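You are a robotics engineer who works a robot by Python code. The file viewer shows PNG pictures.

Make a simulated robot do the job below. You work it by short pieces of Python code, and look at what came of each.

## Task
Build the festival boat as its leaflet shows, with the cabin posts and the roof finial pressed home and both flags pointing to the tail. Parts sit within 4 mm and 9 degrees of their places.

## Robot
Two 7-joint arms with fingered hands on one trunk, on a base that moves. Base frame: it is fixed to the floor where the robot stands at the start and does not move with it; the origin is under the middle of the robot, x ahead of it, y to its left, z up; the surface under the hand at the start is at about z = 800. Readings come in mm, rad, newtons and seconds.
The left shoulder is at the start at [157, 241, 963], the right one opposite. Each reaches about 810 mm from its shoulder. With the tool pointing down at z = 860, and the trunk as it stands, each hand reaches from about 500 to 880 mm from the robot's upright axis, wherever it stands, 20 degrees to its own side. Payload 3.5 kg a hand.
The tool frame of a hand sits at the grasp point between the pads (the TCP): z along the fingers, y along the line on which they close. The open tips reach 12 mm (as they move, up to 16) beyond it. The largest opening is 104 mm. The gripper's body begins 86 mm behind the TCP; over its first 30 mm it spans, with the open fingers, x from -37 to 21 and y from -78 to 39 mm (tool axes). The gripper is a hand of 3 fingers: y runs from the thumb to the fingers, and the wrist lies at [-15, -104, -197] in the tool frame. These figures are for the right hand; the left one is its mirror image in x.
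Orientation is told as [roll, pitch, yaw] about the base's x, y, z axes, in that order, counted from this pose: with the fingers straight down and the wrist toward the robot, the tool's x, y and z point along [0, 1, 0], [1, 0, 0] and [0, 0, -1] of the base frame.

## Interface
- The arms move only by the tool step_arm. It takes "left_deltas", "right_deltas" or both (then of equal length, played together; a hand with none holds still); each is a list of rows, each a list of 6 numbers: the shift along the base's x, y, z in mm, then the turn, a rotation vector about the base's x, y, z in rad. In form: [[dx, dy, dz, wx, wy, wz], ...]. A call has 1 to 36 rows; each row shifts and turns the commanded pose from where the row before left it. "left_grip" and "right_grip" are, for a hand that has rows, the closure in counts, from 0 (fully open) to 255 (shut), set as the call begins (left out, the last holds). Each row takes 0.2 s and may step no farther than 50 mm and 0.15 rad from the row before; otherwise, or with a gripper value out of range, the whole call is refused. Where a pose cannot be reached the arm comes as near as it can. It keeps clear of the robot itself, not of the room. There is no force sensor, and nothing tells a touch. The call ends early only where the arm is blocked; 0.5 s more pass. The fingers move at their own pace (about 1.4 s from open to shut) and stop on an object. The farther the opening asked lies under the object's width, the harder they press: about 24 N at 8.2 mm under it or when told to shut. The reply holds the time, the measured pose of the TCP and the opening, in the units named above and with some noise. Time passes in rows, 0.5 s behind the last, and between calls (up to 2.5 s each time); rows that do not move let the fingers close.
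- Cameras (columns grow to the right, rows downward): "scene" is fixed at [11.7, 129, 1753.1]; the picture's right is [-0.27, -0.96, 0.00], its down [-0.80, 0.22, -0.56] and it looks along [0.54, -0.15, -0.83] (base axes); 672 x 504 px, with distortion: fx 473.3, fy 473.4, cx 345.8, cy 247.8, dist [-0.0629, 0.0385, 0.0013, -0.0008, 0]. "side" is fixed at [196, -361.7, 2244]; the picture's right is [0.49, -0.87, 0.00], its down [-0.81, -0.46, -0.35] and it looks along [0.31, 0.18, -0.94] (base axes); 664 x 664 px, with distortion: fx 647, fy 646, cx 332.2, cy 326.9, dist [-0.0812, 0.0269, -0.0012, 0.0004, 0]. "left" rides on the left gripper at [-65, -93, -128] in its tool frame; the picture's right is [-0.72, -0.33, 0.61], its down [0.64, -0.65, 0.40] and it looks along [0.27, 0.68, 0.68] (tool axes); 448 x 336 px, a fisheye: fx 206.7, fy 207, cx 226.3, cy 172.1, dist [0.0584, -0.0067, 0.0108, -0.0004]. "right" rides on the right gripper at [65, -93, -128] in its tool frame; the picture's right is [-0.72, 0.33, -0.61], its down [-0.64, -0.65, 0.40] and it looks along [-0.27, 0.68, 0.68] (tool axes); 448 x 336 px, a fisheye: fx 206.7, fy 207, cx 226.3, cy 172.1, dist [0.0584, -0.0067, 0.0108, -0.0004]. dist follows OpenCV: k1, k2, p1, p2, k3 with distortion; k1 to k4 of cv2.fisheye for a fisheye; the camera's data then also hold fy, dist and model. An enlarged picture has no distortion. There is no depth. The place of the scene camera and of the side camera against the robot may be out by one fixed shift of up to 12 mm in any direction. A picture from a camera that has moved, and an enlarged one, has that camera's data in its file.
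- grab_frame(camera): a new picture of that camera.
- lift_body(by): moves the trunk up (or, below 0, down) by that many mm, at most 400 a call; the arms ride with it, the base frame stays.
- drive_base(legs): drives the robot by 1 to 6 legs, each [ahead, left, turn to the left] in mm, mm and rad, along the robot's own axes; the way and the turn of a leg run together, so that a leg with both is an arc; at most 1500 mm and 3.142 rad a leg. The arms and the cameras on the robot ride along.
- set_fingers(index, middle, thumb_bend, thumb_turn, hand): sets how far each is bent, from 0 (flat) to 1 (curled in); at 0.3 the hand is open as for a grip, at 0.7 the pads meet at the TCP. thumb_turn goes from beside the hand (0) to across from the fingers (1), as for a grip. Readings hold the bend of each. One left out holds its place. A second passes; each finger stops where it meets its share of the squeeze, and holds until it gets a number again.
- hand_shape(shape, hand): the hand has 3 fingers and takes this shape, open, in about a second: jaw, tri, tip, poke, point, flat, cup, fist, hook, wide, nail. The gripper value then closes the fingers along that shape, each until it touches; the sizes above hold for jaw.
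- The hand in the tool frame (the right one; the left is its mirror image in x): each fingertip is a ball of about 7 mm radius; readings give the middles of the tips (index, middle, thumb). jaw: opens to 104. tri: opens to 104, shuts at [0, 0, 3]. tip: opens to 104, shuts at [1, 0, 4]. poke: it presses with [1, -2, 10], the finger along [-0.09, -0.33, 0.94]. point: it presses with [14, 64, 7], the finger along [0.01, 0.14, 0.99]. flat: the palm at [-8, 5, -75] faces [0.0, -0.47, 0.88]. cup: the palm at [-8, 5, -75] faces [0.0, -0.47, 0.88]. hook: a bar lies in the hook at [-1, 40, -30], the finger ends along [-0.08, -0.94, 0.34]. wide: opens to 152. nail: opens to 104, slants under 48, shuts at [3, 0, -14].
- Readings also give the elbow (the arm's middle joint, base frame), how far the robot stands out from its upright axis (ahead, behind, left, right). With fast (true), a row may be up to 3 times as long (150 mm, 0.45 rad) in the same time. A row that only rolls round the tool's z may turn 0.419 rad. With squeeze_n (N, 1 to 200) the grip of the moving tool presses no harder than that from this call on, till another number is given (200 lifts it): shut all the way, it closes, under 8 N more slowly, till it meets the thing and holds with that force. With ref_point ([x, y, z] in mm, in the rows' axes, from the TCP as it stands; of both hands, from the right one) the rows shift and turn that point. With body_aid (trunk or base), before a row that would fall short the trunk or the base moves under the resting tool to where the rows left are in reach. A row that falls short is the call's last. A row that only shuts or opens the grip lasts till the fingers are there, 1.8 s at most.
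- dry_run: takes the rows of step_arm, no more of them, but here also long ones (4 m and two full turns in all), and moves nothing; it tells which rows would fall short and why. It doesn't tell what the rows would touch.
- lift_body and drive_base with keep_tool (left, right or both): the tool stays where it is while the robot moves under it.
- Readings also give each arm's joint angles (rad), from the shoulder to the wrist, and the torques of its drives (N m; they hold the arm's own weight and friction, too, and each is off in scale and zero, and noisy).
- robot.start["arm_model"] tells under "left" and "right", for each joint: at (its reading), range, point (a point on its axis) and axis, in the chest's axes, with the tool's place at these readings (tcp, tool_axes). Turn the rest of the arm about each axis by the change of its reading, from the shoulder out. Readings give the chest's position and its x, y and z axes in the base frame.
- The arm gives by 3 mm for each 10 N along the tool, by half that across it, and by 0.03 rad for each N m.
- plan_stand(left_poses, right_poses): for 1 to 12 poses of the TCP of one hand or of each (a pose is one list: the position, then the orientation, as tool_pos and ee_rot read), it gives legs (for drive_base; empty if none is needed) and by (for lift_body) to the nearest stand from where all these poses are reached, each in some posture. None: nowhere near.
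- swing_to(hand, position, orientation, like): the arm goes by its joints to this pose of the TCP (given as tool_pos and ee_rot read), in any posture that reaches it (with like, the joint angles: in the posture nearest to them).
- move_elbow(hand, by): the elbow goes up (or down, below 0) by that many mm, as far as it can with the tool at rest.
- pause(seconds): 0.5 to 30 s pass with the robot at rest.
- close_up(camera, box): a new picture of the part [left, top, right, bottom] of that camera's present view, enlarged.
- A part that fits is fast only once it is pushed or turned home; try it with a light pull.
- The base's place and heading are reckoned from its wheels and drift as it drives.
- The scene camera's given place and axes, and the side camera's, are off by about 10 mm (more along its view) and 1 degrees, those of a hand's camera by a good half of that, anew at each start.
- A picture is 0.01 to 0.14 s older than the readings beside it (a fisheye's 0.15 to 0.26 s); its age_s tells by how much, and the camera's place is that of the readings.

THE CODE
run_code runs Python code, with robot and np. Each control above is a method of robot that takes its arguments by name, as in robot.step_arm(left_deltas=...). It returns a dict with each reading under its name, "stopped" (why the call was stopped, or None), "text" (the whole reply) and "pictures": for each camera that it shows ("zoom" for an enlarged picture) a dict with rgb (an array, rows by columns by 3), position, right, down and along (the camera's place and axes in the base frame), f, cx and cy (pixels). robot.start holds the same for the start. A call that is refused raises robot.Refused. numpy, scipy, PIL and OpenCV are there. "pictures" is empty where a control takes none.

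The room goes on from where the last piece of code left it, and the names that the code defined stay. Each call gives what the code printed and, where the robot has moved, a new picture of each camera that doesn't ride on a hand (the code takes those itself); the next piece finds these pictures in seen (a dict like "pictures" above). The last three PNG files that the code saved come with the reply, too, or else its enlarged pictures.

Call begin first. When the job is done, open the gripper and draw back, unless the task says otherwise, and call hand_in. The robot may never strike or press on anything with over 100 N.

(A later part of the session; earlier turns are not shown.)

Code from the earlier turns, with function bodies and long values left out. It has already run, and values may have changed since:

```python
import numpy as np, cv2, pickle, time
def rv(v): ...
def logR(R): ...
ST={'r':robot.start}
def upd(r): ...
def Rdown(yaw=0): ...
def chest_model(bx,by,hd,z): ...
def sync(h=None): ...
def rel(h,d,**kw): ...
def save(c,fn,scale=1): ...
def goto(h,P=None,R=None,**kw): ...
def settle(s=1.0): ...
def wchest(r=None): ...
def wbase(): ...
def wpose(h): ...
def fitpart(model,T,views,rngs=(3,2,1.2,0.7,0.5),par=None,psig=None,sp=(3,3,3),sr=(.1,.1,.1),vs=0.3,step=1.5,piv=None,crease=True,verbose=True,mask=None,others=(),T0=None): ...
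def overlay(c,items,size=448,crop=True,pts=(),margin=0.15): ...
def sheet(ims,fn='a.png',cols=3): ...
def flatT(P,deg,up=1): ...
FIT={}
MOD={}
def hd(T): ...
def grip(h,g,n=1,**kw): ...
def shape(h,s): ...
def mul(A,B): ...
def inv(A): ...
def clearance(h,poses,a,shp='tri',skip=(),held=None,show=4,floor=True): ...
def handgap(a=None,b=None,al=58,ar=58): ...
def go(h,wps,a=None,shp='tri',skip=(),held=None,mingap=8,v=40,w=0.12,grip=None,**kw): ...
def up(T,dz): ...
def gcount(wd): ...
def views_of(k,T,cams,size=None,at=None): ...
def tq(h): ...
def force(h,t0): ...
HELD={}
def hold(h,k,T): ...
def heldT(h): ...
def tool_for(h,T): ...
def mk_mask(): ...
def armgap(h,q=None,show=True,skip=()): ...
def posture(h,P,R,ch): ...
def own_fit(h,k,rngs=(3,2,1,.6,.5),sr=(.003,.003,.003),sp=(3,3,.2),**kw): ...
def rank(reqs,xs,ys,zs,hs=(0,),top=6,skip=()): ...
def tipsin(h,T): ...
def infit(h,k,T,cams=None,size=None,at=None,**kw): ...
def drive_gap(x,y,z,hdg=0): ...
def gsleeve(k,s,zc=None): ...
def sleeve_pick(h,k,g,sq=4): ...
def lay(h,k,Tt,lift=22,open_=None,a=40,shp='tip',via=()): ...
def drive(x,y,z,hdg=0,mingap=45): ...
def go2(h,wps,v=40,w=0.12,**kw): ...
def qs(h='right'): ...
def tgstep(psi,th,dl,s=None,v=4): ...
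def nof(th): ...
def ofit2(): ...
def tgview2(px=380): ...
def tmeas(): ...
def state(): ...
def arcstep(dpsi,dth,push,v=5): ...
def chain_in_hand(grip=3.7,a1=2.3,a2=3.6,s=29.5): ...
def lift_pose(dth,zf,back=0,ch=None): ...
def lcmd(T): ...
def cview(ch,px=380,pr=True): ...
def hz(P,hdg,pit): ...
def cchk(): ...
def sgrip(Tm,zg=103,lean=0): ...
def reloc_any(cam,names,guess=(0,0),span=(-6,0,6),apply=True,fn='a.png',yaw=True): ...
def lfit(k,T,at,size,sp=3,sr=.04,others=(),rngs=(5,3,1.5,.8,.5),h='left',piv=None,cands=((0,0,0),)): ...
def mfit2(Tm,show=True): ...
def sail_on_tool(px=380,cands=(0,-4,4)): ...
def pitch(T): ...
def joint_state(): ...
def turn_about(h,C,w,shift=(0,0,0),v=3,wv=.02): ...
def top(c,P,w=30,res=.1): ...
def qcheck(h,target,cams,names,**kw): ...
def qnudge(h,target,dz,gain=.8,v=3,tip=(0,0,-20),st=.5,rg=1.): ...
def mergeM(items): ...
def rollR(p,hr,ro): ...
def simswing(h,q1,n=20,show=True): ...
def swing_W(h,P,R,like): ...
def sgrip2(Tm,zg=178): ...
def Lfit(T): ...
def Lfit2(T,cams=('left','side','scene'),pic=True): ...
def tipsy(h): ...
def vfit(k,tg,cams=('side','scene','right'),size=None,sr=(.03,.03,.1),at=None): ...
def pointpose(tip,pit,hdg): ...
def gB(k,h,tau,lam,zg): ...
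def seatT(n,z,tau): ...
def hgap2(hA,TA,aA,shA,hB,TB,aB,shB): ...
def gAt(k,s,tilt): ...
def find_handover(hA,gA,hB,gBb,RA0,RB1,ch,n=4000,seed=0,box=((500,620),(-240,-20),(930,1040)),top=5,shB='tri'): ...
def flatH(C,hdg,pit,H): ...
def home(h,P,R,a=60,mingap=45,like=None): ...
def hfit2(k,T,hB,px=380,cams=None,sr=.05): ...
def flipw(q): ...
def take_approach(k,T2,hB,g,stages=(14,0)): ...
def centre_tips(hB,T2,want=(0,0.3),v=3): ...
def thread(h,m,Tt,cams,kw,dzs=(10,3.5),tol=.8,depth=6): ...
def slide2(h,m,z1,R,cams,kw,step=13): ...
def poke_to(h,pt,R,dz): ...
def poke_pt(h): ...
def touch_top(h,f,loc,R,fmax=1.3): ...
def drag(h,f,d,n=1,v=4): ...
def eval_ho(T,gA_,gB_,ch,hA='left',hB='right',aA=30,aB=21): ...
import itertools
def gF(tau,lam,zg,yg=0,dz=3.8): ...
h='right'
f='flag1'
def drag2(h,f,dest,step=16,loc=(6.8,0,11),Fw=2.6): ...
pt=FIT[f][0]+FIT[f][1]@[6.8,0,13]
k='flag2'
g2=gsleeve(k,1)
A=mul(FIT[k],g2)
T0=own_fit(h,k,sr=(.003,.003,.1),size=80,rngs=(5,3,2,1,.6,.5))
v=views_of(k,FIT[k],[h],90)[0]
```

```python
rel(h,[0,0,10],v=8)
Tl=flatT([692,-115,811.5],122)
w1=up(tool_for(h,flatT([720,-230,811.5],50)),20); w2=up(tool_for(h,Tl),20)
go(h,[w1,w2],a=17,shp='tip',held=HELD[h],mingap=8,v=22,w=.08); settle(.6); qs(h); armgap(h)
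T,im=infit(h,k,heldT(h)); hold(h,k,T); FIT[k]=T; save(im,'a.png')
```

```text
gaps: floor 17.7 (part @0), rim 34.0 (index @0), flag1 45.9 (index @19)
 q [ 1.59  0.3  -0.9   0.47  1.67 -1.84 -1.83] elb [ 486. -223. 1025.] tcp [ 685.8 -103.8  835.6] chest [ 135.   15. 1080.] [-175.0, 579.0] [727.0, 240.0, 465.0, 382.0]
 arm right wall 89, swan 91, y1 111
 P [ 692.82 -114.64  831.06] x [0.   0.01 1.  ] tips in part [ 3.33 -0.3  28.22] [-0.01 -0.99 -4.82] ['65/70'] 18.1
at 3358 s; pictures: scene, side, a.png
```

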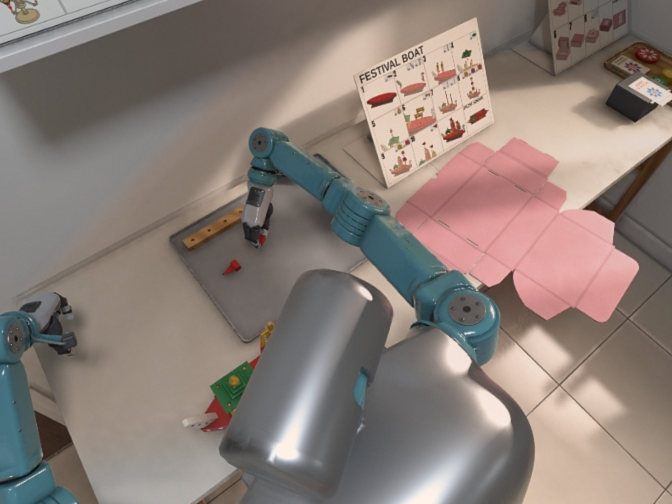

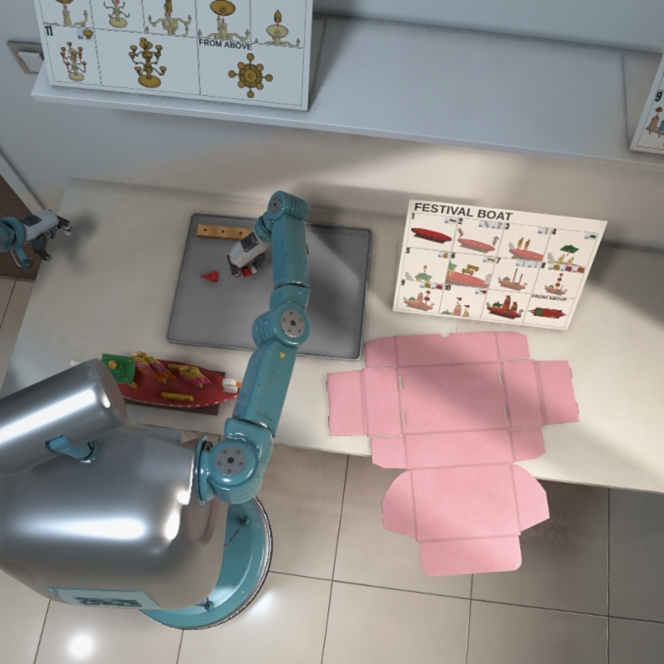

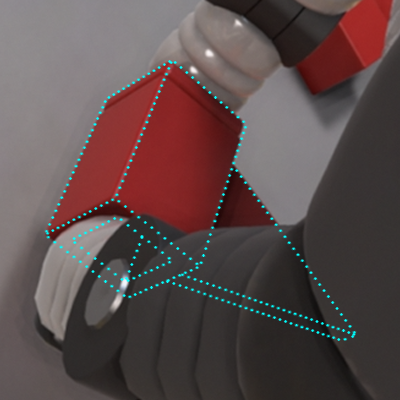

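```python
im=lay(h,k,flatT([684,-120,811.5],122),lift=0.1,open_=38,a=17); qs(h)
T0=own_fit(h,k,sr=(.003,.003,.1),size=80,rngs=(5,3,2,1,.6,.5)); FIT[k]=flatT([*T0[0][:2],811.3],hd(T0)); print(FIT[k][0],hd(FIT[k]))
v=views_of(k,FIT[k],[h],90)[0]; save(overlay(v,[(MOD[k],FIT[k])],480,crop=False),'a.png')
```

```text
gaps: floor 7.2 (thumb @2), flag1 45.9 (index @2), rack 65.3 (part @0)
 arm right swan 92, wall 105, y1 125
 lower 2.0:[0.2, -0.2, 0.1] 3.0:[0.1, 0.2, 0.1] 4.0:[0.8, -0.5, 2.8]
 moved [-0.09  0.06 -3.01] cmd 4.0 F [ 0.65 -0.22  2.51]
 P [ 681.12 -120.67  813.05] x [ 0.01 -0.02  1.  ] tips in part [ 2.59  0.71 27.58] [-0.48 -0.09 -5.18] ['65/71'] 18.7
 q [ 1.53  0.43 -0.9   0.75  1.77 -1.8  -1.65] elb [ 479. -263. 1010.] tcp [ 676.6 -108.8  853. ] chest [ 135.   15. 1080.] [-175.0, 579.0] [714.0, 240.0, 465.0, 416.0]
[ 679.04 -121.98  811.3 ] 118.28278324520709
at 3368 s; pictures: scene, side, a.png
```

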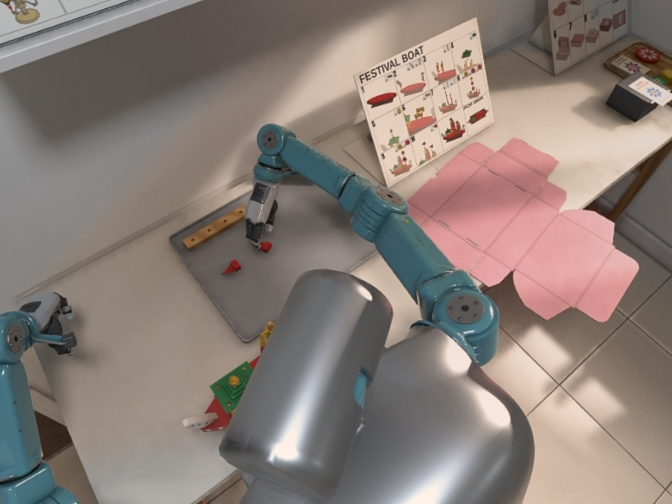

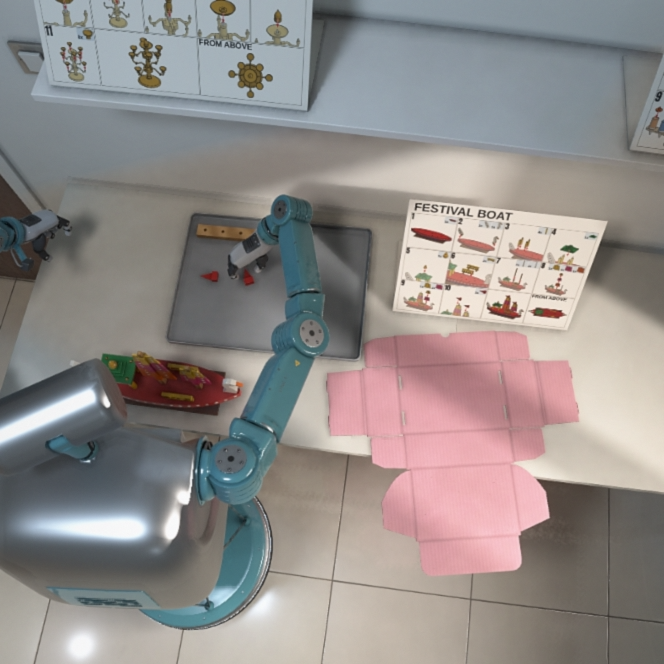

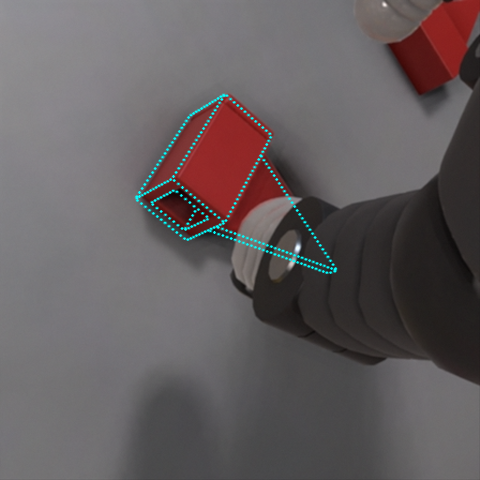

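```python
P,R=wpose(h); go(h,[(P+[0,-10,40],R),([600,-300,950],Rdown(55))],shp='tip',mingap=15,v=35); settle(.5); qs(h); grip(h,gcount(28),n=3)
k='flag1'; gAf=gAt(k,-1,18); A=mul(FIT[k],gAf); o=rank([('left',*A),('left',*up(A,60))],(48,),(100,140,180),(1170,1200,1222),hs=(-.5,-.6),top=4)
h='left'; go(h,[([650,240,900],Rdown(0))],shp='tip',mingap=25,v=35); grip(h,gcount(40),n=4); qs(h)
upd(robot.lift_body(by=120.)); sync(); settle(.5); qs(h); qs('right'); print(drive_gap(48,140,1200,8))
```

```text
gaps: flag2 23.8 (thumb @0), floor 34.8 (thumb @0), flag1 55.6 (index @0)
 q [ 1.22  1.36 -0.63  1.78  1.8  -1.35 -0.43] elb [ 311. -479. 1051.] tcp [ 598.6 -299.5  949.7] chest [ 135.   15. 1080.] [-175.0, 579.0] [679.0, 240.0, 465.0, 597.0]
  stand (48, 180, 1222, -0.5) margin 0.61 armgap 88 roof
  stand (48, 180, 1222, -0.6) margin 0.66 armgap 87 roof
  stand (48, 180, 1200, -0.5) margin 0.65 armgap 83 tail
  stand (48, 180, 1200, -0.6) margin 0.58 armgap 82 tail
 gaps: floor 89.0 (index @4)
 q [ 1.25  0.38 -0.66  1.7   0.6  -1.69  0.56] elb [355. 408. 943.] tcp [649.2 239.  898.8] chest [ 135.   15. 1080.] [-175.0, 579.0] [681.0, 240.0, 411.0, 597.0]
 q [ 1.15  0.25 -0.55  1.48  0.48 -1.63  0.38] elb [ 331.  366. 1065.] tcp [ 649.6  239.4 1019.3] chest [  93.   10. 1200.] [-295.0, 459.0] [681.0, 240.0, 371.0, 573.0]
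 q [ 1.05  1.1  -0.42  1.62  1.59 -1.54 -0.45] elb [ 317. -447. 1132.] tcp [ 598.8 -298.6 1069.1] chest [  93.   10. 1200.] [-295.0, 459.0] [681.0, 240.0, 371.0, 573.0]
 drive gaps [(132, 'shelf'), (98, 'shelf')]
97.78749132843282
at 3377 s; pictures: scene, side
```

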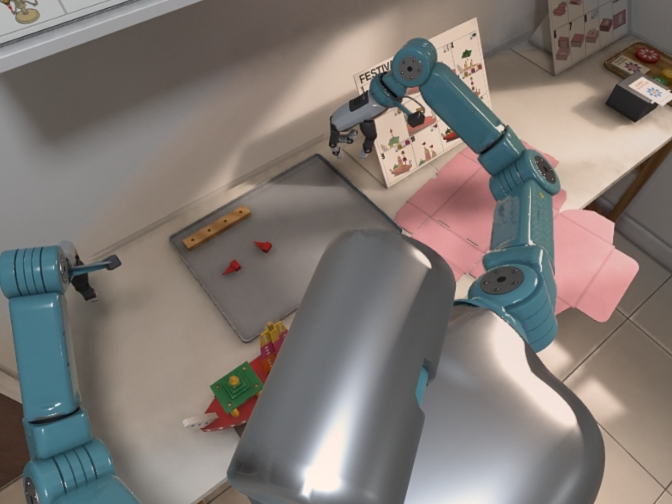

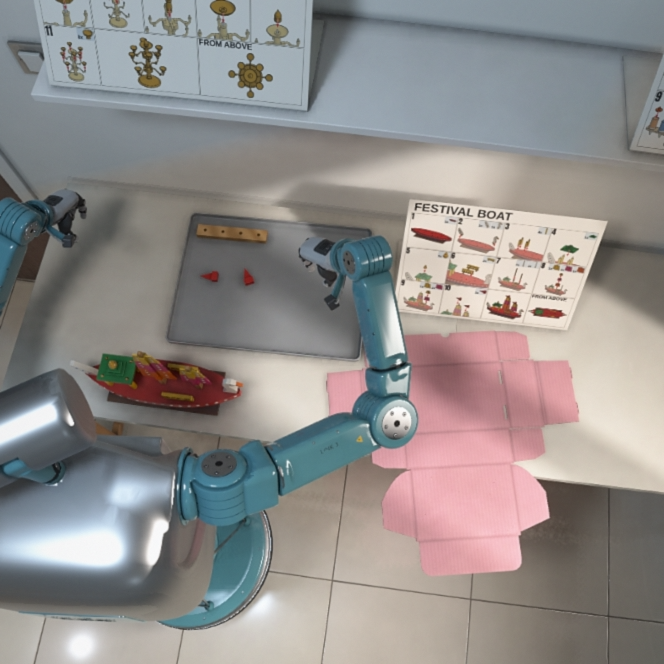

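```python
drive(48,165,1200,8); drive(*wbase()[:2],1200,-29); qs(h); armgap(h)
go(h,[([670,10,920],Rdown(-10))],shp='tip',mingap=25); settle(.8); qs(h); armgap(h)
reloc_any(h,['flag1','flag2','swan'],(0,0),span=(-8,0,8),yaw=False)
T0=own_fit(h,k,sr=(.003,.003,.1),size=80); FIT[k]=flatT([*T0[0][:2],811.3],hd(T0)); A=mul(FIT[k],gAf)
go(h,[up(A,45)],shp='tip',mingap=15,skip=(k,)); settle(.7); qs(h); armgap(h)
T0=own_fit(h,k,sr=(.003,.003,.1),size=80); FIT[k]=flatT([*T0[0][:2],811.3],hd(T0)); print(FIT[k][0],hd(FIT[k]),ST['r']['left_gripper_width']); clearance(h,[mul(FIT[k],gAf)],28,'tip',skip=(k,))
v=views_of(k,FIT[k],[h],90)[0]; save(overlay(v,[(MOD[k],FIT[k])],480,crop=False),'b.png')
```

```text
drive gaps [(132, 'shelf'), (98, 'shelf')]
 base [ 44.28 172.1    0.15] chest z 1201.0
 drive gaps [(92, 'shelf'), (98, 'shelf')]
 base [ 44.57 173.85  -0.53] chest z 1200.0
 q [ 1.15  0.25 -0.55  1.47  0.48 -1.64  0.38] elb [ 484.  284. 1062.] tcp [ 665.2  -18.3 1019.1] chest [  86.  148. 1200.] [-295.0, 459.0] [681.0, 240.0, 371.0, 573.0]
 arm left shelf 106, tail 137, roof 150
 gaps: floor 104.6 (index @5)
 q [ 0.95  0.22 -0.6   1.48  0.12 -1.64  0.84] elb [ 451.  291. 1011.] tcp [670.5  10.5 920.4] chest [  86.  148. 1200.] [-295.0, 459.0] [673.0, 240.0, 362.0, 573.0]
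 arm left tail 80, roof 108, post2 115
   flag1 [-3.  -6.5  0. ] q 0.69 n 92
   flag2 [-4.9 -4.3 -0. ] q 0.76 n 113
 yaw 0.00 deg, shift [4.  5.3] res [1.6 1.3]
 gaps: floor 45.2 (index @4), rack 74.5 (index @4), flag2 75.7 (index @4)
 q [ 0.81  0.15 -0.59  1.39 -0.02 -1.38  1.27] elb [417. 285. 981.] tcp [670.9 -25.9 859.3] chest [  90.  153. 1200.] [-295.0, 459.0] [682.0, 240.0, 340.0, 573.0]
 arm left tail 44, roof 67, post2 74
[682.35 -24.98 811.3 ] -172.995958083877 39.9
 gaps: floor 0.2 (index @0), rack 58.4 (index @0), rim 59.7 (middle @0), flag2 63.9 (index @0)
at 3387 s; pictures: scene, side, a.png, b.png
```

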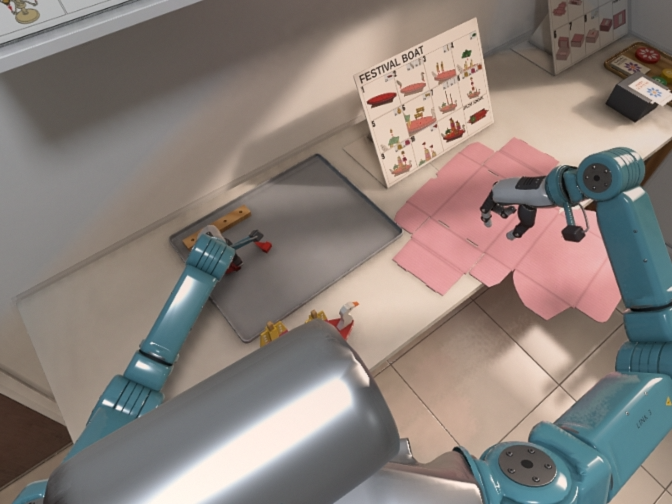

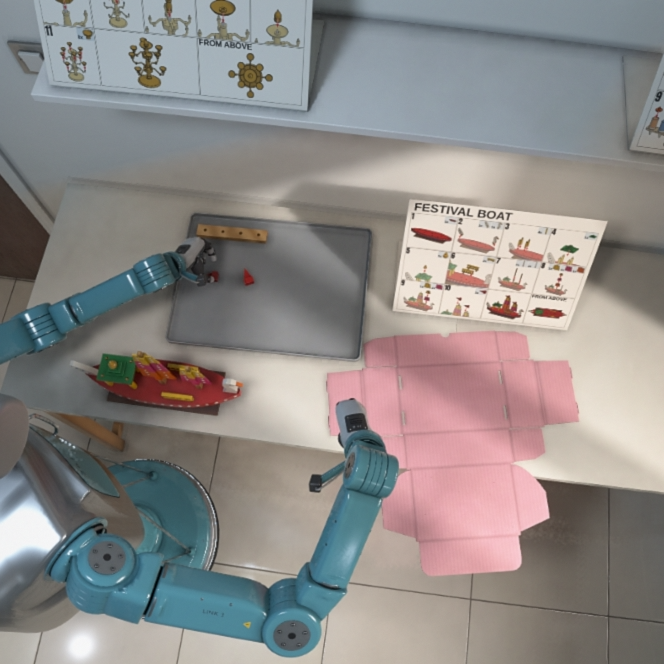

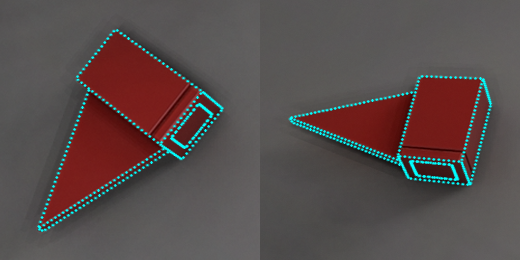

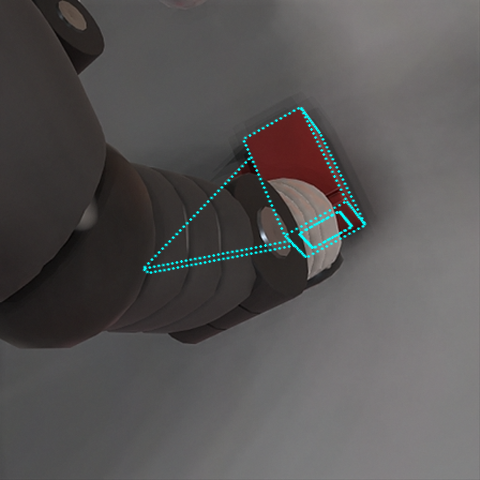

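```python
upd(robot.move_elbow(hand='left',by=70.)); sync(); settle(.6); qs(h); armgap(h)
A=mul(FIT[k],(gAf[0]+[1,0,0],gAf[1])); goto(h,*up(A,16),v=8); settle(.7); qs(h); armgap(h)
T0=own_fit(h,k,sr=(.003,.003,.06),size=70); print(T0[0]-FIT[k][0],hd(T0),tipsin(h,T0)[::2])
v=views_of(k,T0,[h],90)[0]; save(overlay(v,[(MOD[k],T0)],480,crop=False),'b.png')
```

```text
q [ 1.12  0.4  -1.18  1.39  0.37 -1.31  1.69] elb [ 487.  321. 1049.] tcp [670.8 -26.5 859.9] chest [  90.  153. 1201.] [-295.0, 459.0] [682.0, 240.0, 408.0, 573.0]
 arm left y2 122, mastL 125, pink2 128
 q [ 1.08  0.38 -1.18  1.34  0.32 -1.26  1.71] elb [ 477.  317. 1039.] tcp [670.8 -25.4 833.1] chest [  90.  153. 1201.] [-295.0, 459.0] [681.0, 240.0, 402.0, 573.0]
 arm left roof 115, finial 119, y2 119
[ 0.7  -0.3  -0.01] -174.05723731681366 [array([ 17.77,   0.36, -14.34]), array([18.42, -0.21, 39.66])]
at 3390 s; pictures: scene, side, b.png
```

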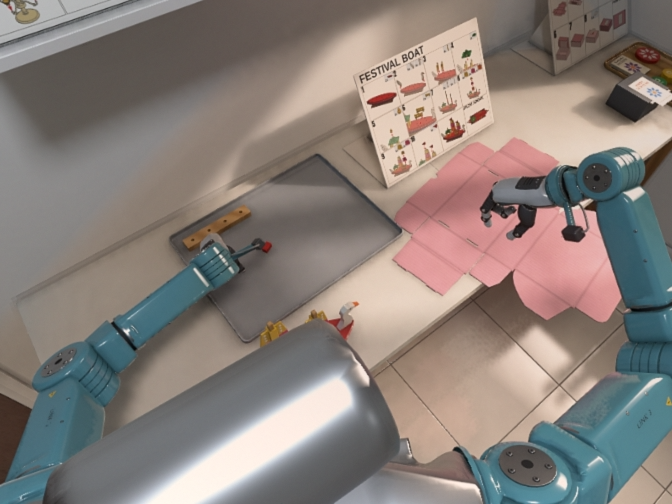

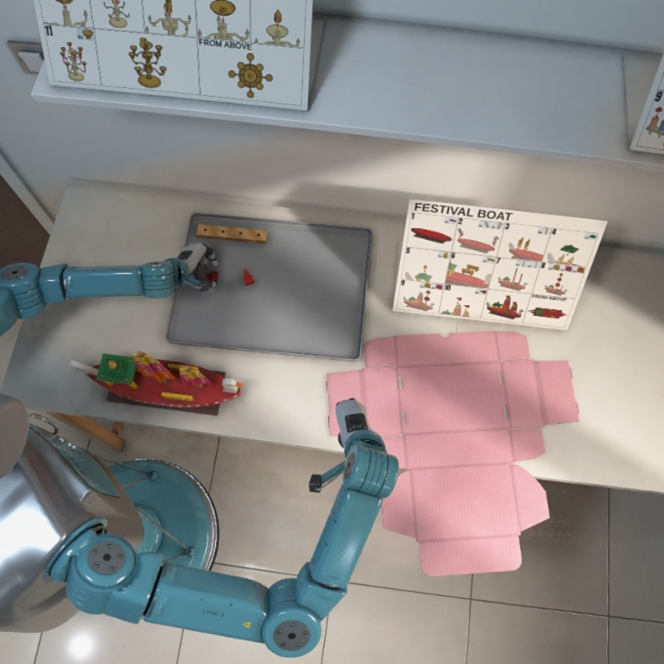

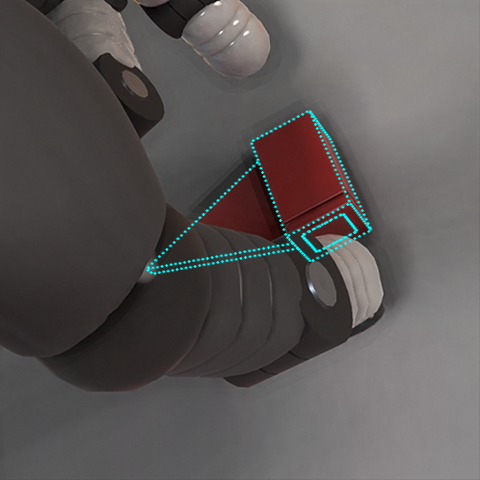

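```python
FIT[k]=flatT([*T0[0][:2],811.3],(hd(T0)+hd(FIT[k]))/2)
T=sleeve_pick(h,k,(gAf[0]-[.6,0,0],gAf[1]),sq=4); qs(h); armgap(h)
```

```text
centre [-0.68 -0.19 -2.51] tool axes [ 0.67 -0.71  2.41]
  centre [-0.73 -0.25 -0.09] tool axes [-0.12 -0.76  0.13]
  centre [ 0.78  0.1  -4.68] tool axes [1.45 0.78 4.46]
  centre [ 0.25 -0.21 -0.92] tool axes [0.05 0.23 0.95]
 F [0.1  0.03 1.96] [array([  1.1 ,   0.31, -14.78]), array([ 1.88,  0.2 , 39.22])]
 closed [[-0.3, 13.1, 4.6], [8.8, -3.5, -51.6], [0.2, -19.3, 2.8]] 14.8 [-0.1  -0.16  2.12]
 part moved [-2.02  0.19 -0.03]
 lifted [[-0.3, 13.1, 4.6], [8.8, -3.5, -51.6], [0.2, -19.3, 2.8]]
 P [681.64 -23.31 815.27] x [ 0.07 -0.1   0.99] tips in part [ 4.2  -1.3  -1.97] [ 3.75 -0.91 30.48] ['45/54'] 14.7
 P [682.3  -23.03 814.28] x [ 0.11 -0.09  0.99] tips in part [ 5.21 -1.39 -1.05] [ 3.33 -0.85 31.34] ['48/54'] 14.7
 q [ 1.06  0.37 -1.18  1.31  0.31 -1.23  1.71] elb [ 474.  317. 1035.] tcp [670.8 -24.6 823.4] chest [  90.  153. 1201.] [-295.0, 459.0] [671.0, 240.0, 400.0, 573.0]
 arm left roof 109, finial 114, post2 114
at 3403 s; pictures: scene, side, a.png
```

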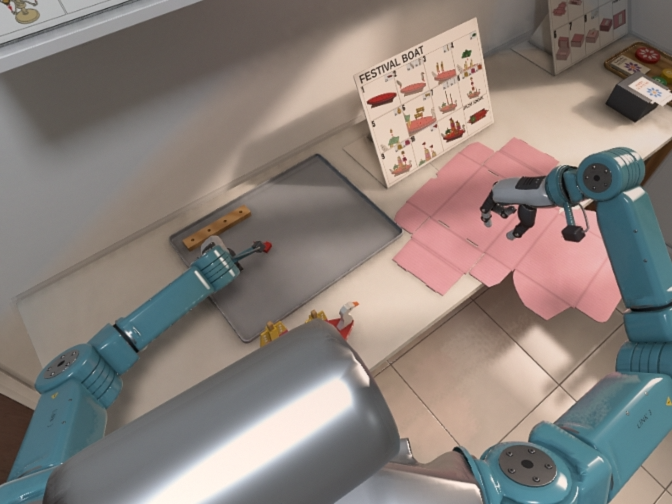

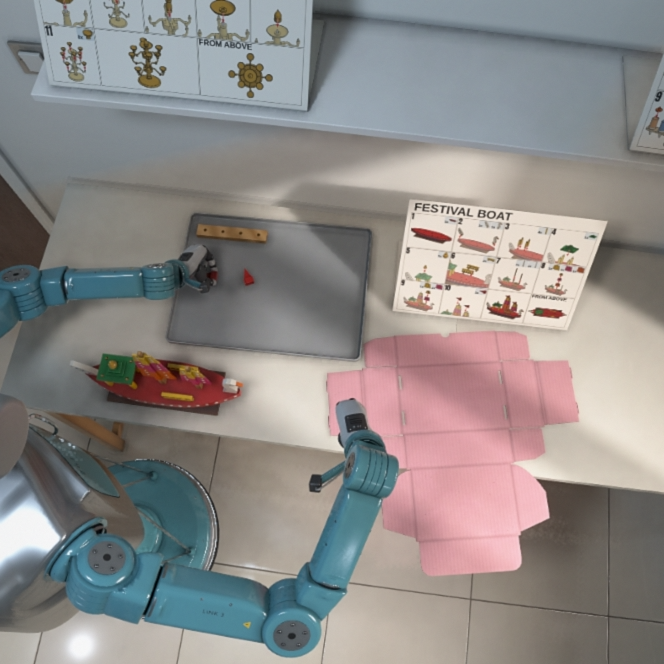

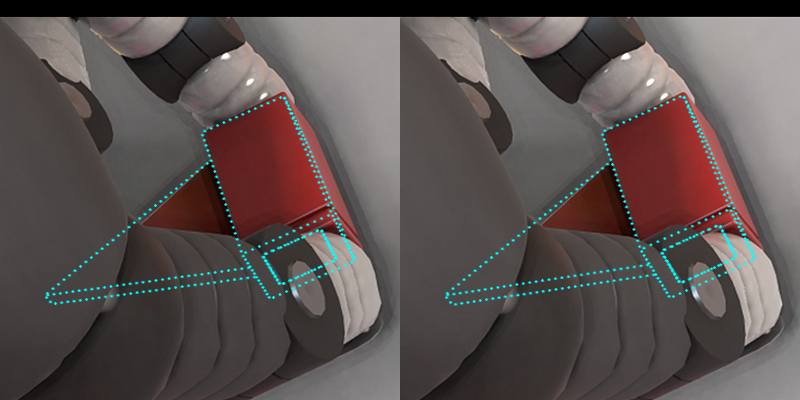

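```python
def mfitF(k,T,cams,vs_,rolls=(0,-12,12),offs=((0,0,0),),size=70,px=380,sr=.08,sp=3,oth=None,quiet=False):
    vs=views_of(k,T,cams,size); res=[]
    for r_ in rolls:
        for c in offs:
            Q=rv(T[1][:,2]*np.radians(r_)); T0=(T[0]+T[1]@np.array(c,float),Q@T[1])
            try: T2,i=fitpart(MOD[k],T0,vs,rngs=(3,2,1.2,.7,.5),sp=(sp,)*3,sr=(sr,)*3,mask=mk_mask(),verbose=False,vs=[vs_[v['cam']] for v in vs],step=.8,others=oth or [])
            except Exception as e: continue
            res.append((sum(i['inl']),T2,i))
    res.sort(key=lambda t:-t[0]); n,T2,i=res[0]
    if not quiet: print('  moved',(T2[0]-T[0]).round(1),np.degrees(logR(T2[1]@T[1].T)).round(1),i['inl'],i['nvis'],np.linalg.norm(i['sh'],axis=1).round(1),'alts',[r[0] for r in res[:5]])
    return T2,[overlay(v,[(MOD[k],(T2[0]+s,T2[1]))],px,crop=False) for v,s in zip(vs,i['sh'])]
Tg=(np.array([680,-24.5,819.5]),flatT([0,0,0],-173)[1])
T2,ims=mfitF(k,Tg,['left','side','scene'],dict(left=.01,side=2,scene=2),offs=((0,0,0),(2,0,0),(-2,0,0))); print(T2[0],T2[1][:,0],tipsin(h,T2)[::2],ST['r']['left_gripper_width']); sheet(ims,'a.png',cols=3)
```

```text
moved [ 0.1 -0.6 -0.3] [-0.9 -2.5 -2.6] [106, 108, 0] [108, 119, 15] [0.  1.5 0. ] alts [214, 214, 211, 210, 210]
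[680.12 -25.06 819.22] [-0.04  0.02  1.  ] [array([-0.2 , -0.01, -3.95]), array([ 2.63, -0.31, 28.38])] 14.7
at 3403 s; pictures: a.png
```

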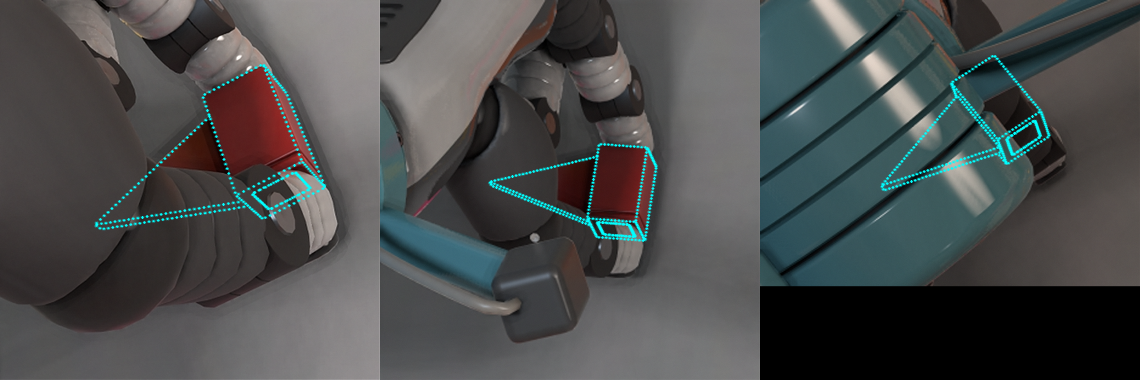

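```python
hold(h,k,T2); FIT[k]=T2; rel(h,[0,0,15],v=8); gAh=inv(HELD['left'][1])
for lam in (0,10,20,30):
    print(lam,[(zg,hgap2('left',gAh,16.2,'tip','right',gF(-1,lam,zg),18,'tip')) for zg in (9,11,13)])
gBb=gF(-1,12,11); ch=chest_model(-62,-70,0,1222); ev=eval_ho(None,gAh,gBb,ch); out=[]
for cx,cy,cz,hg,pit in itertools.product((550,575,600),(-90,-50,-10),(930,955),(140,155,170,185),(-15,-5,5)):
    r=ev(flatH((cx,cy,cz),hg,pit,23))
    if r: out.append((min(r[0],.55)+min(r[1],80)/200-(cz-930)/900,(cx,cy,cz,hg,pit),r))
out.sort(key=lambda t:-t[0])
for o in out[:8]: print('  ',o[1],'m %.2f gap %.0f'%o[2][:2],o[2][2][0].round(1),o[2][2][1].round(1))
for n,z in (('main',185),('main',230),('fore',125)):
    X=mul(seatT(n,z,1),gBb); p=posture('right',*X,ch); print(n,p[0].round(2),round(p[1],2),end=' '); clearance('right',[X],16,'tip',skip=('mastL','mastS'),show=4)
```

```text
0 [(9, (6.1, 'thumb', 'thumb')), (11, (4.3, 'thumb', 'thumb')), (13, (2.6, 'thumb', 'thumb'))]
10 [(9, (6.0, 'thumb', 'thumb')), (11, (4.2, 'thumb', 'thumb')), (13, (2.5, 'thumb', 'thumb'))]
20 [(9, (5.9, 'thumb', 'thumb')), (11, (4.1, 'thumb', 'thumb')), (13, (2.4, 'thumb', 'thumb'))]
30 [(9, (5.4, 'thumb', 'thumb')), (11, (3.7, 'thumb', 'thumb')), (13, (2.0, 'thumb', 'thumb'))]
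   (550, -10, 955, 185, 5) m 0.57 gap 82 [ 1.3  0.4 -1.2  1.4  0.9 -1.2  1.2] [ 1.3  0.2 -1.3  0.8 -1.2  1.  -1.1]
   (575, -50, 955, 170, 5) m 0.59 gap 82 [ 1.4  0.2 -1.2  1.   1.1 -1.1  0.7] [ 1.2  0.3 -1.3  1.1 -1.3  0.8 -0.8]
   (575, -10, 955, 170, -5) m 0.68 gap 80 [ 1.3  0.4 -1.1  1.3  0.9 -1.   0.8] [ 1.2  0.3 -1.4  1.1 -1.5  0.6 -0.7]
   (575, -10, 955, 170, 5) m 0.64 gap 84 [ 1.4  0.3 -1.2  1.1  1.1 -1.1  0.7] [ 1.3  0.2 -1.4  1.  -1.3  0.7 -0.7]
   (600, -50, 955, 155, -5) m 0.59 gap 80 [ 1.3  0.2 -1.1  0.9  1.2 -0.9  0.3] [ 1.2  0.4 -1.4  1.2 -2.   0.5 -0.1]
   (600, -10, 955, 170, -5) m 0.60 gap 80 [ 1.3  0.3 -1.1  1.1  0.9 -1.   0.7] [ 1.3  0.2 -1.4  0.9 -1.3  0.6 -0.9]
   (600, -10, 955, 170, 5) m 0.54 gap 84 [ 1.4  0.2 -1.1  0.9  1.1 -1.1  0.6] [ 1.3  0.1 -1.3  0.7 -1.2  0.8 -0.9]
   (600, -50, 955, 170, -5) m 0.63 gap 73 [ 1.3  0.2 -1.2  1.1  0.9 -0.9  0.8] [ 1.2  0.3 -1.3  1.  -1.4  0.7 -0.9]
main [ 1.33  0.21 -1.33  1.03 -0.54  1.48  0.1 ] 0.53  gaps: y2 6.9 (thumb @0), pink2 44.5 (thumb @0), y1 68.9 (index @0), orange 94.3 (thumb @0)
main [ 1.4   0.24 -1.32  1.09 -0.49  1.46  0.19] 0.55  gaps: y2 49.4 (thumb @0), pink2 89.1 (thumb @0), floor 237.0 (cam @0), y1 inf (index @0)
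fore [ 1.26  0.36 -1.41  0.99 -0.51  1.6  -0.08] 0.41  gaps: y1 6.5 (index @0), pink1 44.3 (index @0), pink2 49.7 (index @0), y2 51.9 (index @0)
at 3403 s; pictures: scene, side
```

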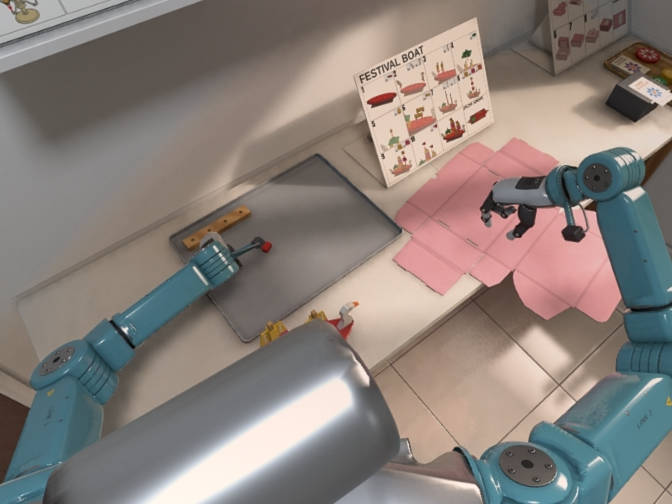

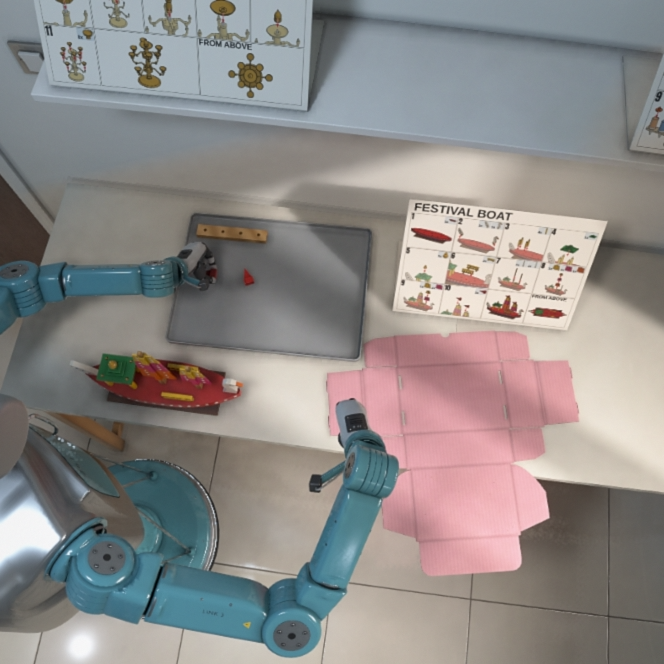

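```python
def drive_mix(x,y,z,hdg,n=2,first='turn'):
    b=wbase(); 
    for i in range(1,n+1):
        xi,yi,hi=b[0]+(x-b[0])*i/n,b[1]+(y-b[1])*i/n,np.degrees(b[2])+(hdg-np.degrees(b[2]))*i/n
        if first=='turn': drive(*wbase()[:2],z,hi,mingap=40); drive(xi,yi,z,np.degrees(wbase()[2]),mingap=40)
        else: drive(xi,yi,z,np.degrees(wbase()[2]),mingap=40); drive(*wbase()[:2],z,hi,mingap=40)
Tn=flatH((612,-115,930),139,0,23); go(h,[up(wpose(h),25),tool_for(h,Tn)],a=17,shp='tip',held=HELD[h],mingap=15,v=22,w=.07); settle(.5); qs(h); armgap(h)
T2,ims=mfitF(k,heldT(h),['left','side'],dict(left=.01,side=2.5,scene=2.5),rolls=(0,-8,8)); print(tipsin(h,T2)[::2]); hold(h,k,T2); FIT[k]=T2
drive_mix(-62,-70,1222,0); qs(h); qs('right'); armgap(h)
T2,ims=mfitF(k,heldT(h),['left'],dict(left=.01,side=2.5,scene=2.5),rolls=(0,-8,8)); print(tipsin(h,T2)[::2]); hold(h,k,T2); FIT[k]=T2; sheet(ims,'b.png',cols=3)
reloc_any(h,['flag2','swan','pink1','y1'],(0,0),span=(-8,0,8),yaw=False); FIT[k]=heldT(h); print(wbase())
```

```text
gaps: floor 21.3 (part @0), rim 51.9 (part @0), flag2 66.5 (part @0)
 q [ 1.32  0.3  -1.16  1.24  0.92 -1.08  0.83] elb [ 500.  278. 1099.] tcp [ 615.1 -114.9  936.7] chest [  88.  153. 1201.] [-295.0, 459.0] [688.0, 240.0, 380.0, 573.0]
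 arm left mastL 147, y2 150, pink2 167
  moved [ 0.1 -0.1  0. ] [-0.1 -0.4  1. ] [105, 169] [112, 231] [0.  2.3] alts [274, 273, 273]
[array([-0.25, -0.09, -3.8 ]), array([ 2.8 ,  0.16, 28.51])]
 drive gaps [(107, 'flag2'), (209, 'swan')]
 base [ 51.29 180.32  -0.24] chest z 1222.0
 drive gaps [(94, 'y2'), (224, 'swan')]
 base [-8.16 47.32 -0.25] chest z 1223.0
 drive gaps [(92, 'y2'), (199, 'shelf')]
 base [-7.18 51.85  0.01] chest z 1223.0
 drive gaps [(61, 'mastL'), (195, 'shelf')]
 base [-63.43 -70.69   0.01] chest z 1222.0
 q [ 1.11  0.14 -0.74  1.2   0.65 -1.25  0.61] elb [ 254.  210. 1073.] tcp [571.2 -36.2 957.9] chest [ -24.  -71. 1222.] [-316.0, 438.0] [688.0, 240.0, 339.0, 562.0]
 q [ 1.01  1.02 -0.32  1.59  1.51 -1.62 -0.46] elb [ 144. -547. 1138.] tcp [ 440.3 -447.1 1091.2] chest [ -24.  -71. 1222.] [-316.0, 438.0] [688.0, 240.0, 339.0, 562.0]
 arm left mastL 61, y2 63, pink2 91
  moved [ 2.2  0.9 -3.9] [ 7.4  3.  -0.4] [82] [98] [0.] alts [82, 81, 81]
[array([ 3.82, -1.62, -2.42]), array([ 4.17, -1.2 , 30.03])]
   flag2 [ 1.2  7.7 -0. ] q 0.71 n 103
   swan [2.1 3.7 0. ] q 0.81 n 142
 yaw 0.00 deg, shift [-1.6 -5.5] res [2.2 1.9]
[-65.29 -76.66   0.01]
at 3418 s; pictures: scene, side, b.png, a.png
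```

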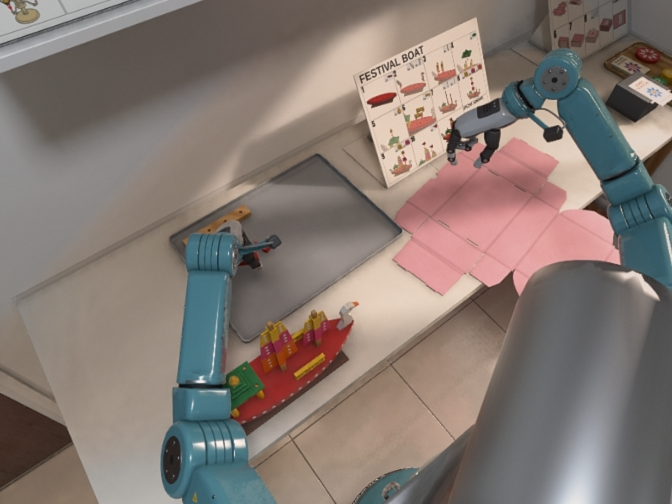

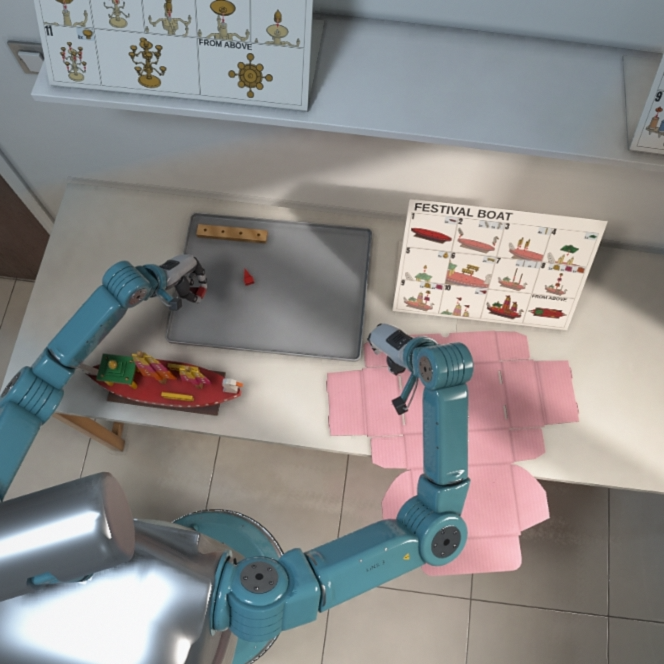

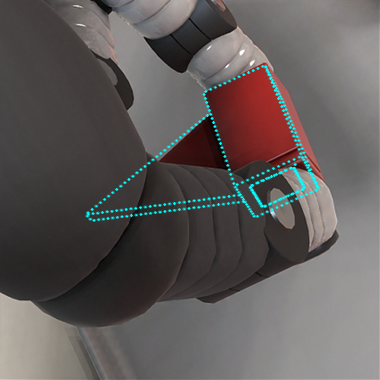

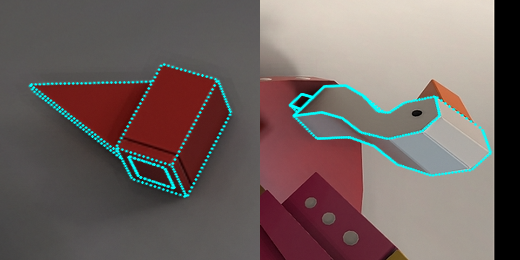

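```python
HELD['left']=(k,inv(gAh)); FIT[k]=heldT('left')
TH=flatH((575,-35,952),168,0,23); go('left',[tool_for('left',TH)],a=17,shp='tip',held=HELD['left'],mingap=20,v=15,w=.06); settle(.6); qs('left'); armgap('left'); FIT[k]=heldT('left')
B=mul(FIT[k],gBb); Pp=B[0]-B[1][:,2]*120; p=posture('right',Pp,B[1],wchest()); q=p[0] if p[0][5]>0 else flipw(p[0]); print(q.round(2),Pp)
ps,mp,lo,hi=simswing('right',q,n=24); print(lo,hi); g1=clearance('right',ps,22,'tip'); g2_=min(handgap(None,p_,20,22) for p_ in ps); print(g2_)
qq0=np.array(ST['r']['right_joint angles']); print([round(armgap('right',qq0+(q-qq0)*s,show=False)) for s in np.linspace(0,1,9)]); print(ST['r']['right_shape'],ST['r']['right_gripper_width'])
```

```text
gaps: floor 140.8 (part @1), swan inf (index @0), rail1 inf (index @0)
 q [ 1.13  0.14 -0.73  1.14  0.68 -1.23  0.54] elb [ 259.  208. 1076.] tcp [577.2 -34.1 957.8] chest [ -25.  -76. 1222.] [-316.0, 438.0] [697.0, 240.0, 339.0, 562.0]
 arm left mastL 63, y2 65, pink2 93
[ 1.07  0.69 -1.17  1.49 -1.49  0.71 -0.69] [ 525.13 -147.98  952.91]
[ 438.72 -519.34  952.8 ] [ 659.8  -147.92 1184.21]
 gaps: swan 87.7 (palm2 @24), floor 100.4 (index @24), rail1 inf (index @0), mastS inf (index @0)
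(np.float64(95.8), 'thumb', 'middle')
[263, 250, 243, 245, 253, 262, 248, 219, 181]
tip 27.4
at 3419 s; pictures: scene, side
```

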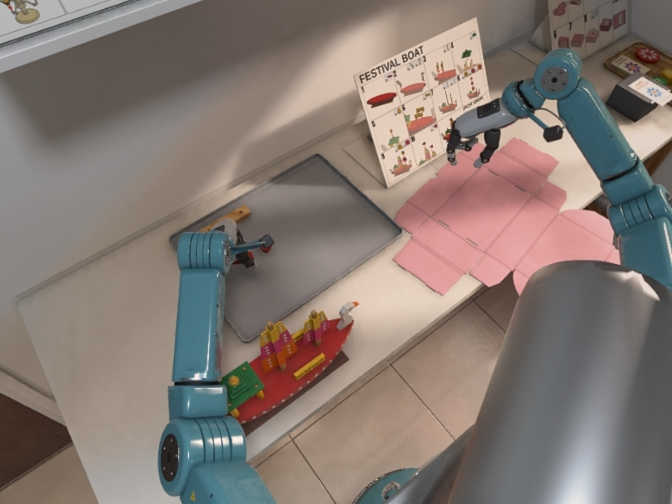

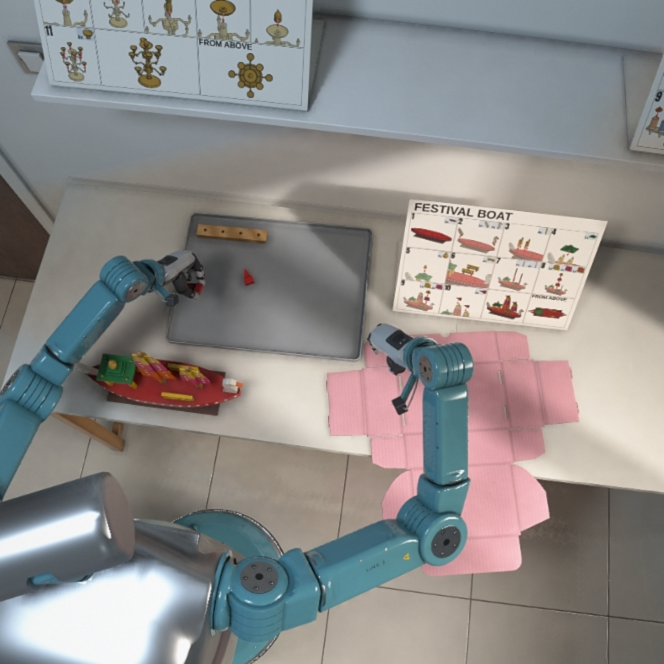

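```python
swing_W('right',Pp,B[1],q); settle(.5); qs('right'); grip('right',gcount(26),n=2)
go2('right',[(B[0]-B[1][:,2]*42,B[1])],v=20); settle(.7); qs('right'); armgap('right')
VS=dict(right=.01,left=1.3,side=1.5,scene=1.5); C4=['right','left','side','scene']
T2,ims=mfitF(k,heldT('left'),C4,VS,rolls=(0,),offs=((0,0,0),(2,0,0),(-2,0,0),(0,2,0),(0,-2,0)),sr=.05); sheet(ims,'a.png',cols=4); print(np.round(tipsin('right',T2),1)[::2],np.round(tipsin('left',T2),1)[::2])
```

```text
q [ 1.07  0.7  -1.18  1.5  -1.5   0.7  -0.69] elb [ 204. -469. 1084.] tcp [ 525.8 -149.   952.5] chest [ -25.  -77. 1222.] [-316.0, 438.0] [697.0, 240.0, 339.0, 489.0]
 q [ 1.14  0.47 -1.21  1.3  -1.57  0.69 -0.64] elb [ 242. -407. 1082.] tcp [554.3 -77.5 952.6] chest [ -25.  -77. 1222.] [-316.0, 438.0] [697.0, 240.0, 339.0, 427.0]
 arm right swan 140, y1 160, mastS 166
  moved [ 1.5 -0.3 -0.2] [ 1.2  0.6 -0.1] [148, 75, 139, 72] [197, 113, 177, 100] [0.  0.8 0.6 0.5] alts [434, 433, 433, 430, 429]
[[-19.1 -42.5  22.5]
 [ 21.2 -42.5  23.6]] [[-0.2 -0.8 -3.4]
 [ 3.3 -1.6 29.6]]
at 3427 s; pictures: scene, side, a.png
```

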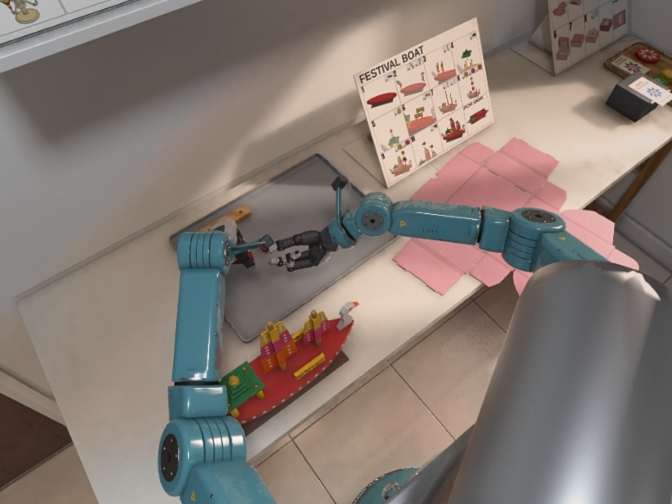

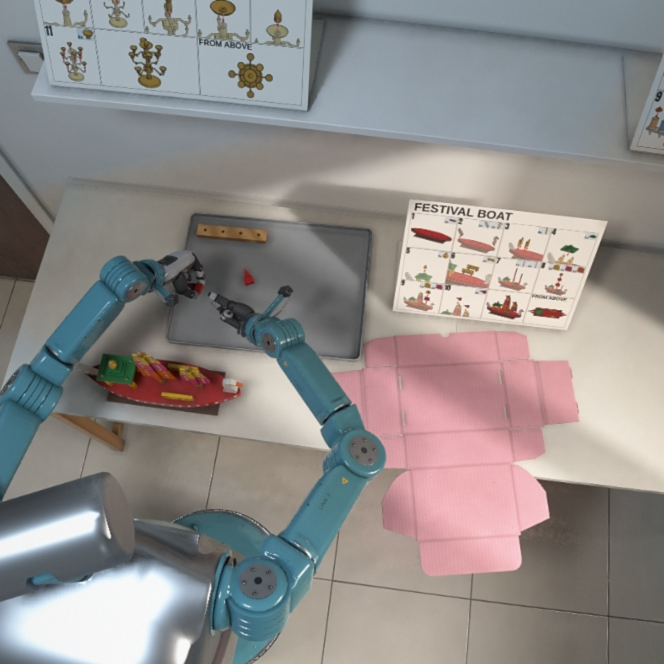

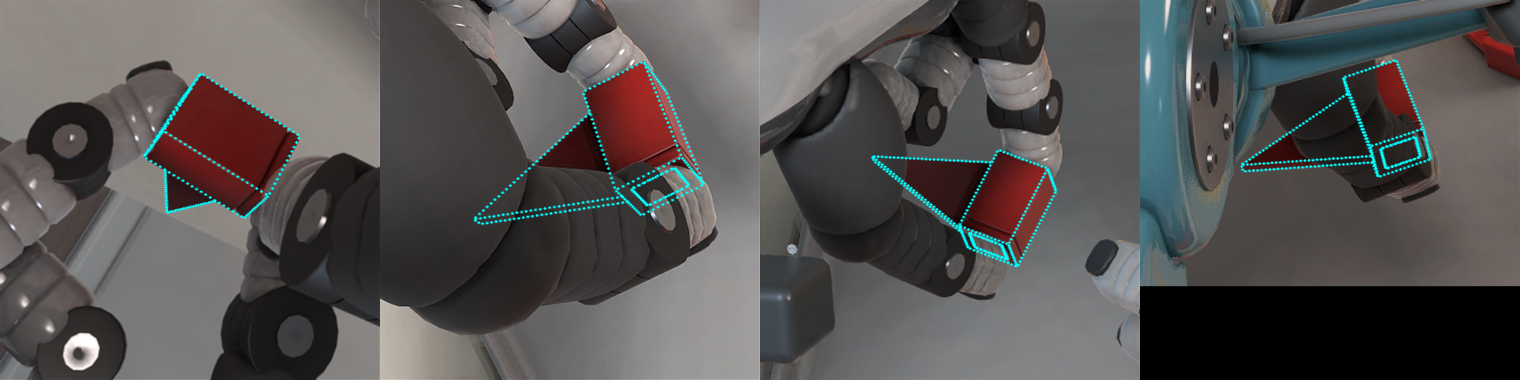

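```python
hB='right'
def realgap(T=None):
    tpl=np.array(ST['r']['left_fingertips']); P,R=wpose('left'); mid=(tpl[0,1]+tpl[2,1])/2; aL=(tpl[0,1]-tpl[2,1])/2
    tpr=np.array(ST['r']['right_fingertips']); P2,R2=T or wpose('right'); m2=(tpr[0,1]+tpr[2,1])/2; aR=(tpr[0,1]-tpr[2,1])/2
    return hgap2('left',(P+R[:,1]*mid,R),aL,'tip','right',(P2+R2[:,1]*m2,R2),aR,'tip')
def ffit(T,**kw):
    T2,ims=mfitF(k,T,C4,VS,rolls=(0,),offs=((0,0,0),(1.5,0,0),(-1.5,0,0)),sr=.04,**kw); print('   B tips',np.round(tipsin(hB,T2),1)[::2].tolist()); return T2,ims
for zg in (9,10,11,12): print(zg,realgap(mul(T2,gF(-1,12,zg))))
gBb=gF(-1,12,10.5); B=mul(T2,gBb); tA=tq('left')
goto(hB,B[0]-B[1][:,2]*13+B[1][:,1]*1.2,B[1],v=8,w=.04); settle(.6); T2,ims=ffit(T2); print(realgap()); sheet(ims,'a.png',cols=4)
```

```text
9 (7.6, 'middle', 'thumb')
10 (7.6, 'middle', 'thumb')
11 (7.7, 'middle', 'thumb')
12 (7.8, 'middle', 'thumb')
  moved [ 0.3 -0.5 -0.2] [-0.6 -0.6 -0.4] [101, 43, 79, 55] [142, 65, 124, 84] [0.  0.9 1.1 0.3] alts [278, 276, 274]
   B tips [[-22.1, -11.6, 12.9], [18.2, -12.3, 12.6]]
(10.6, 'thumb', 'thumb')
at 3429 s; pictures: scene, side, a.png
```

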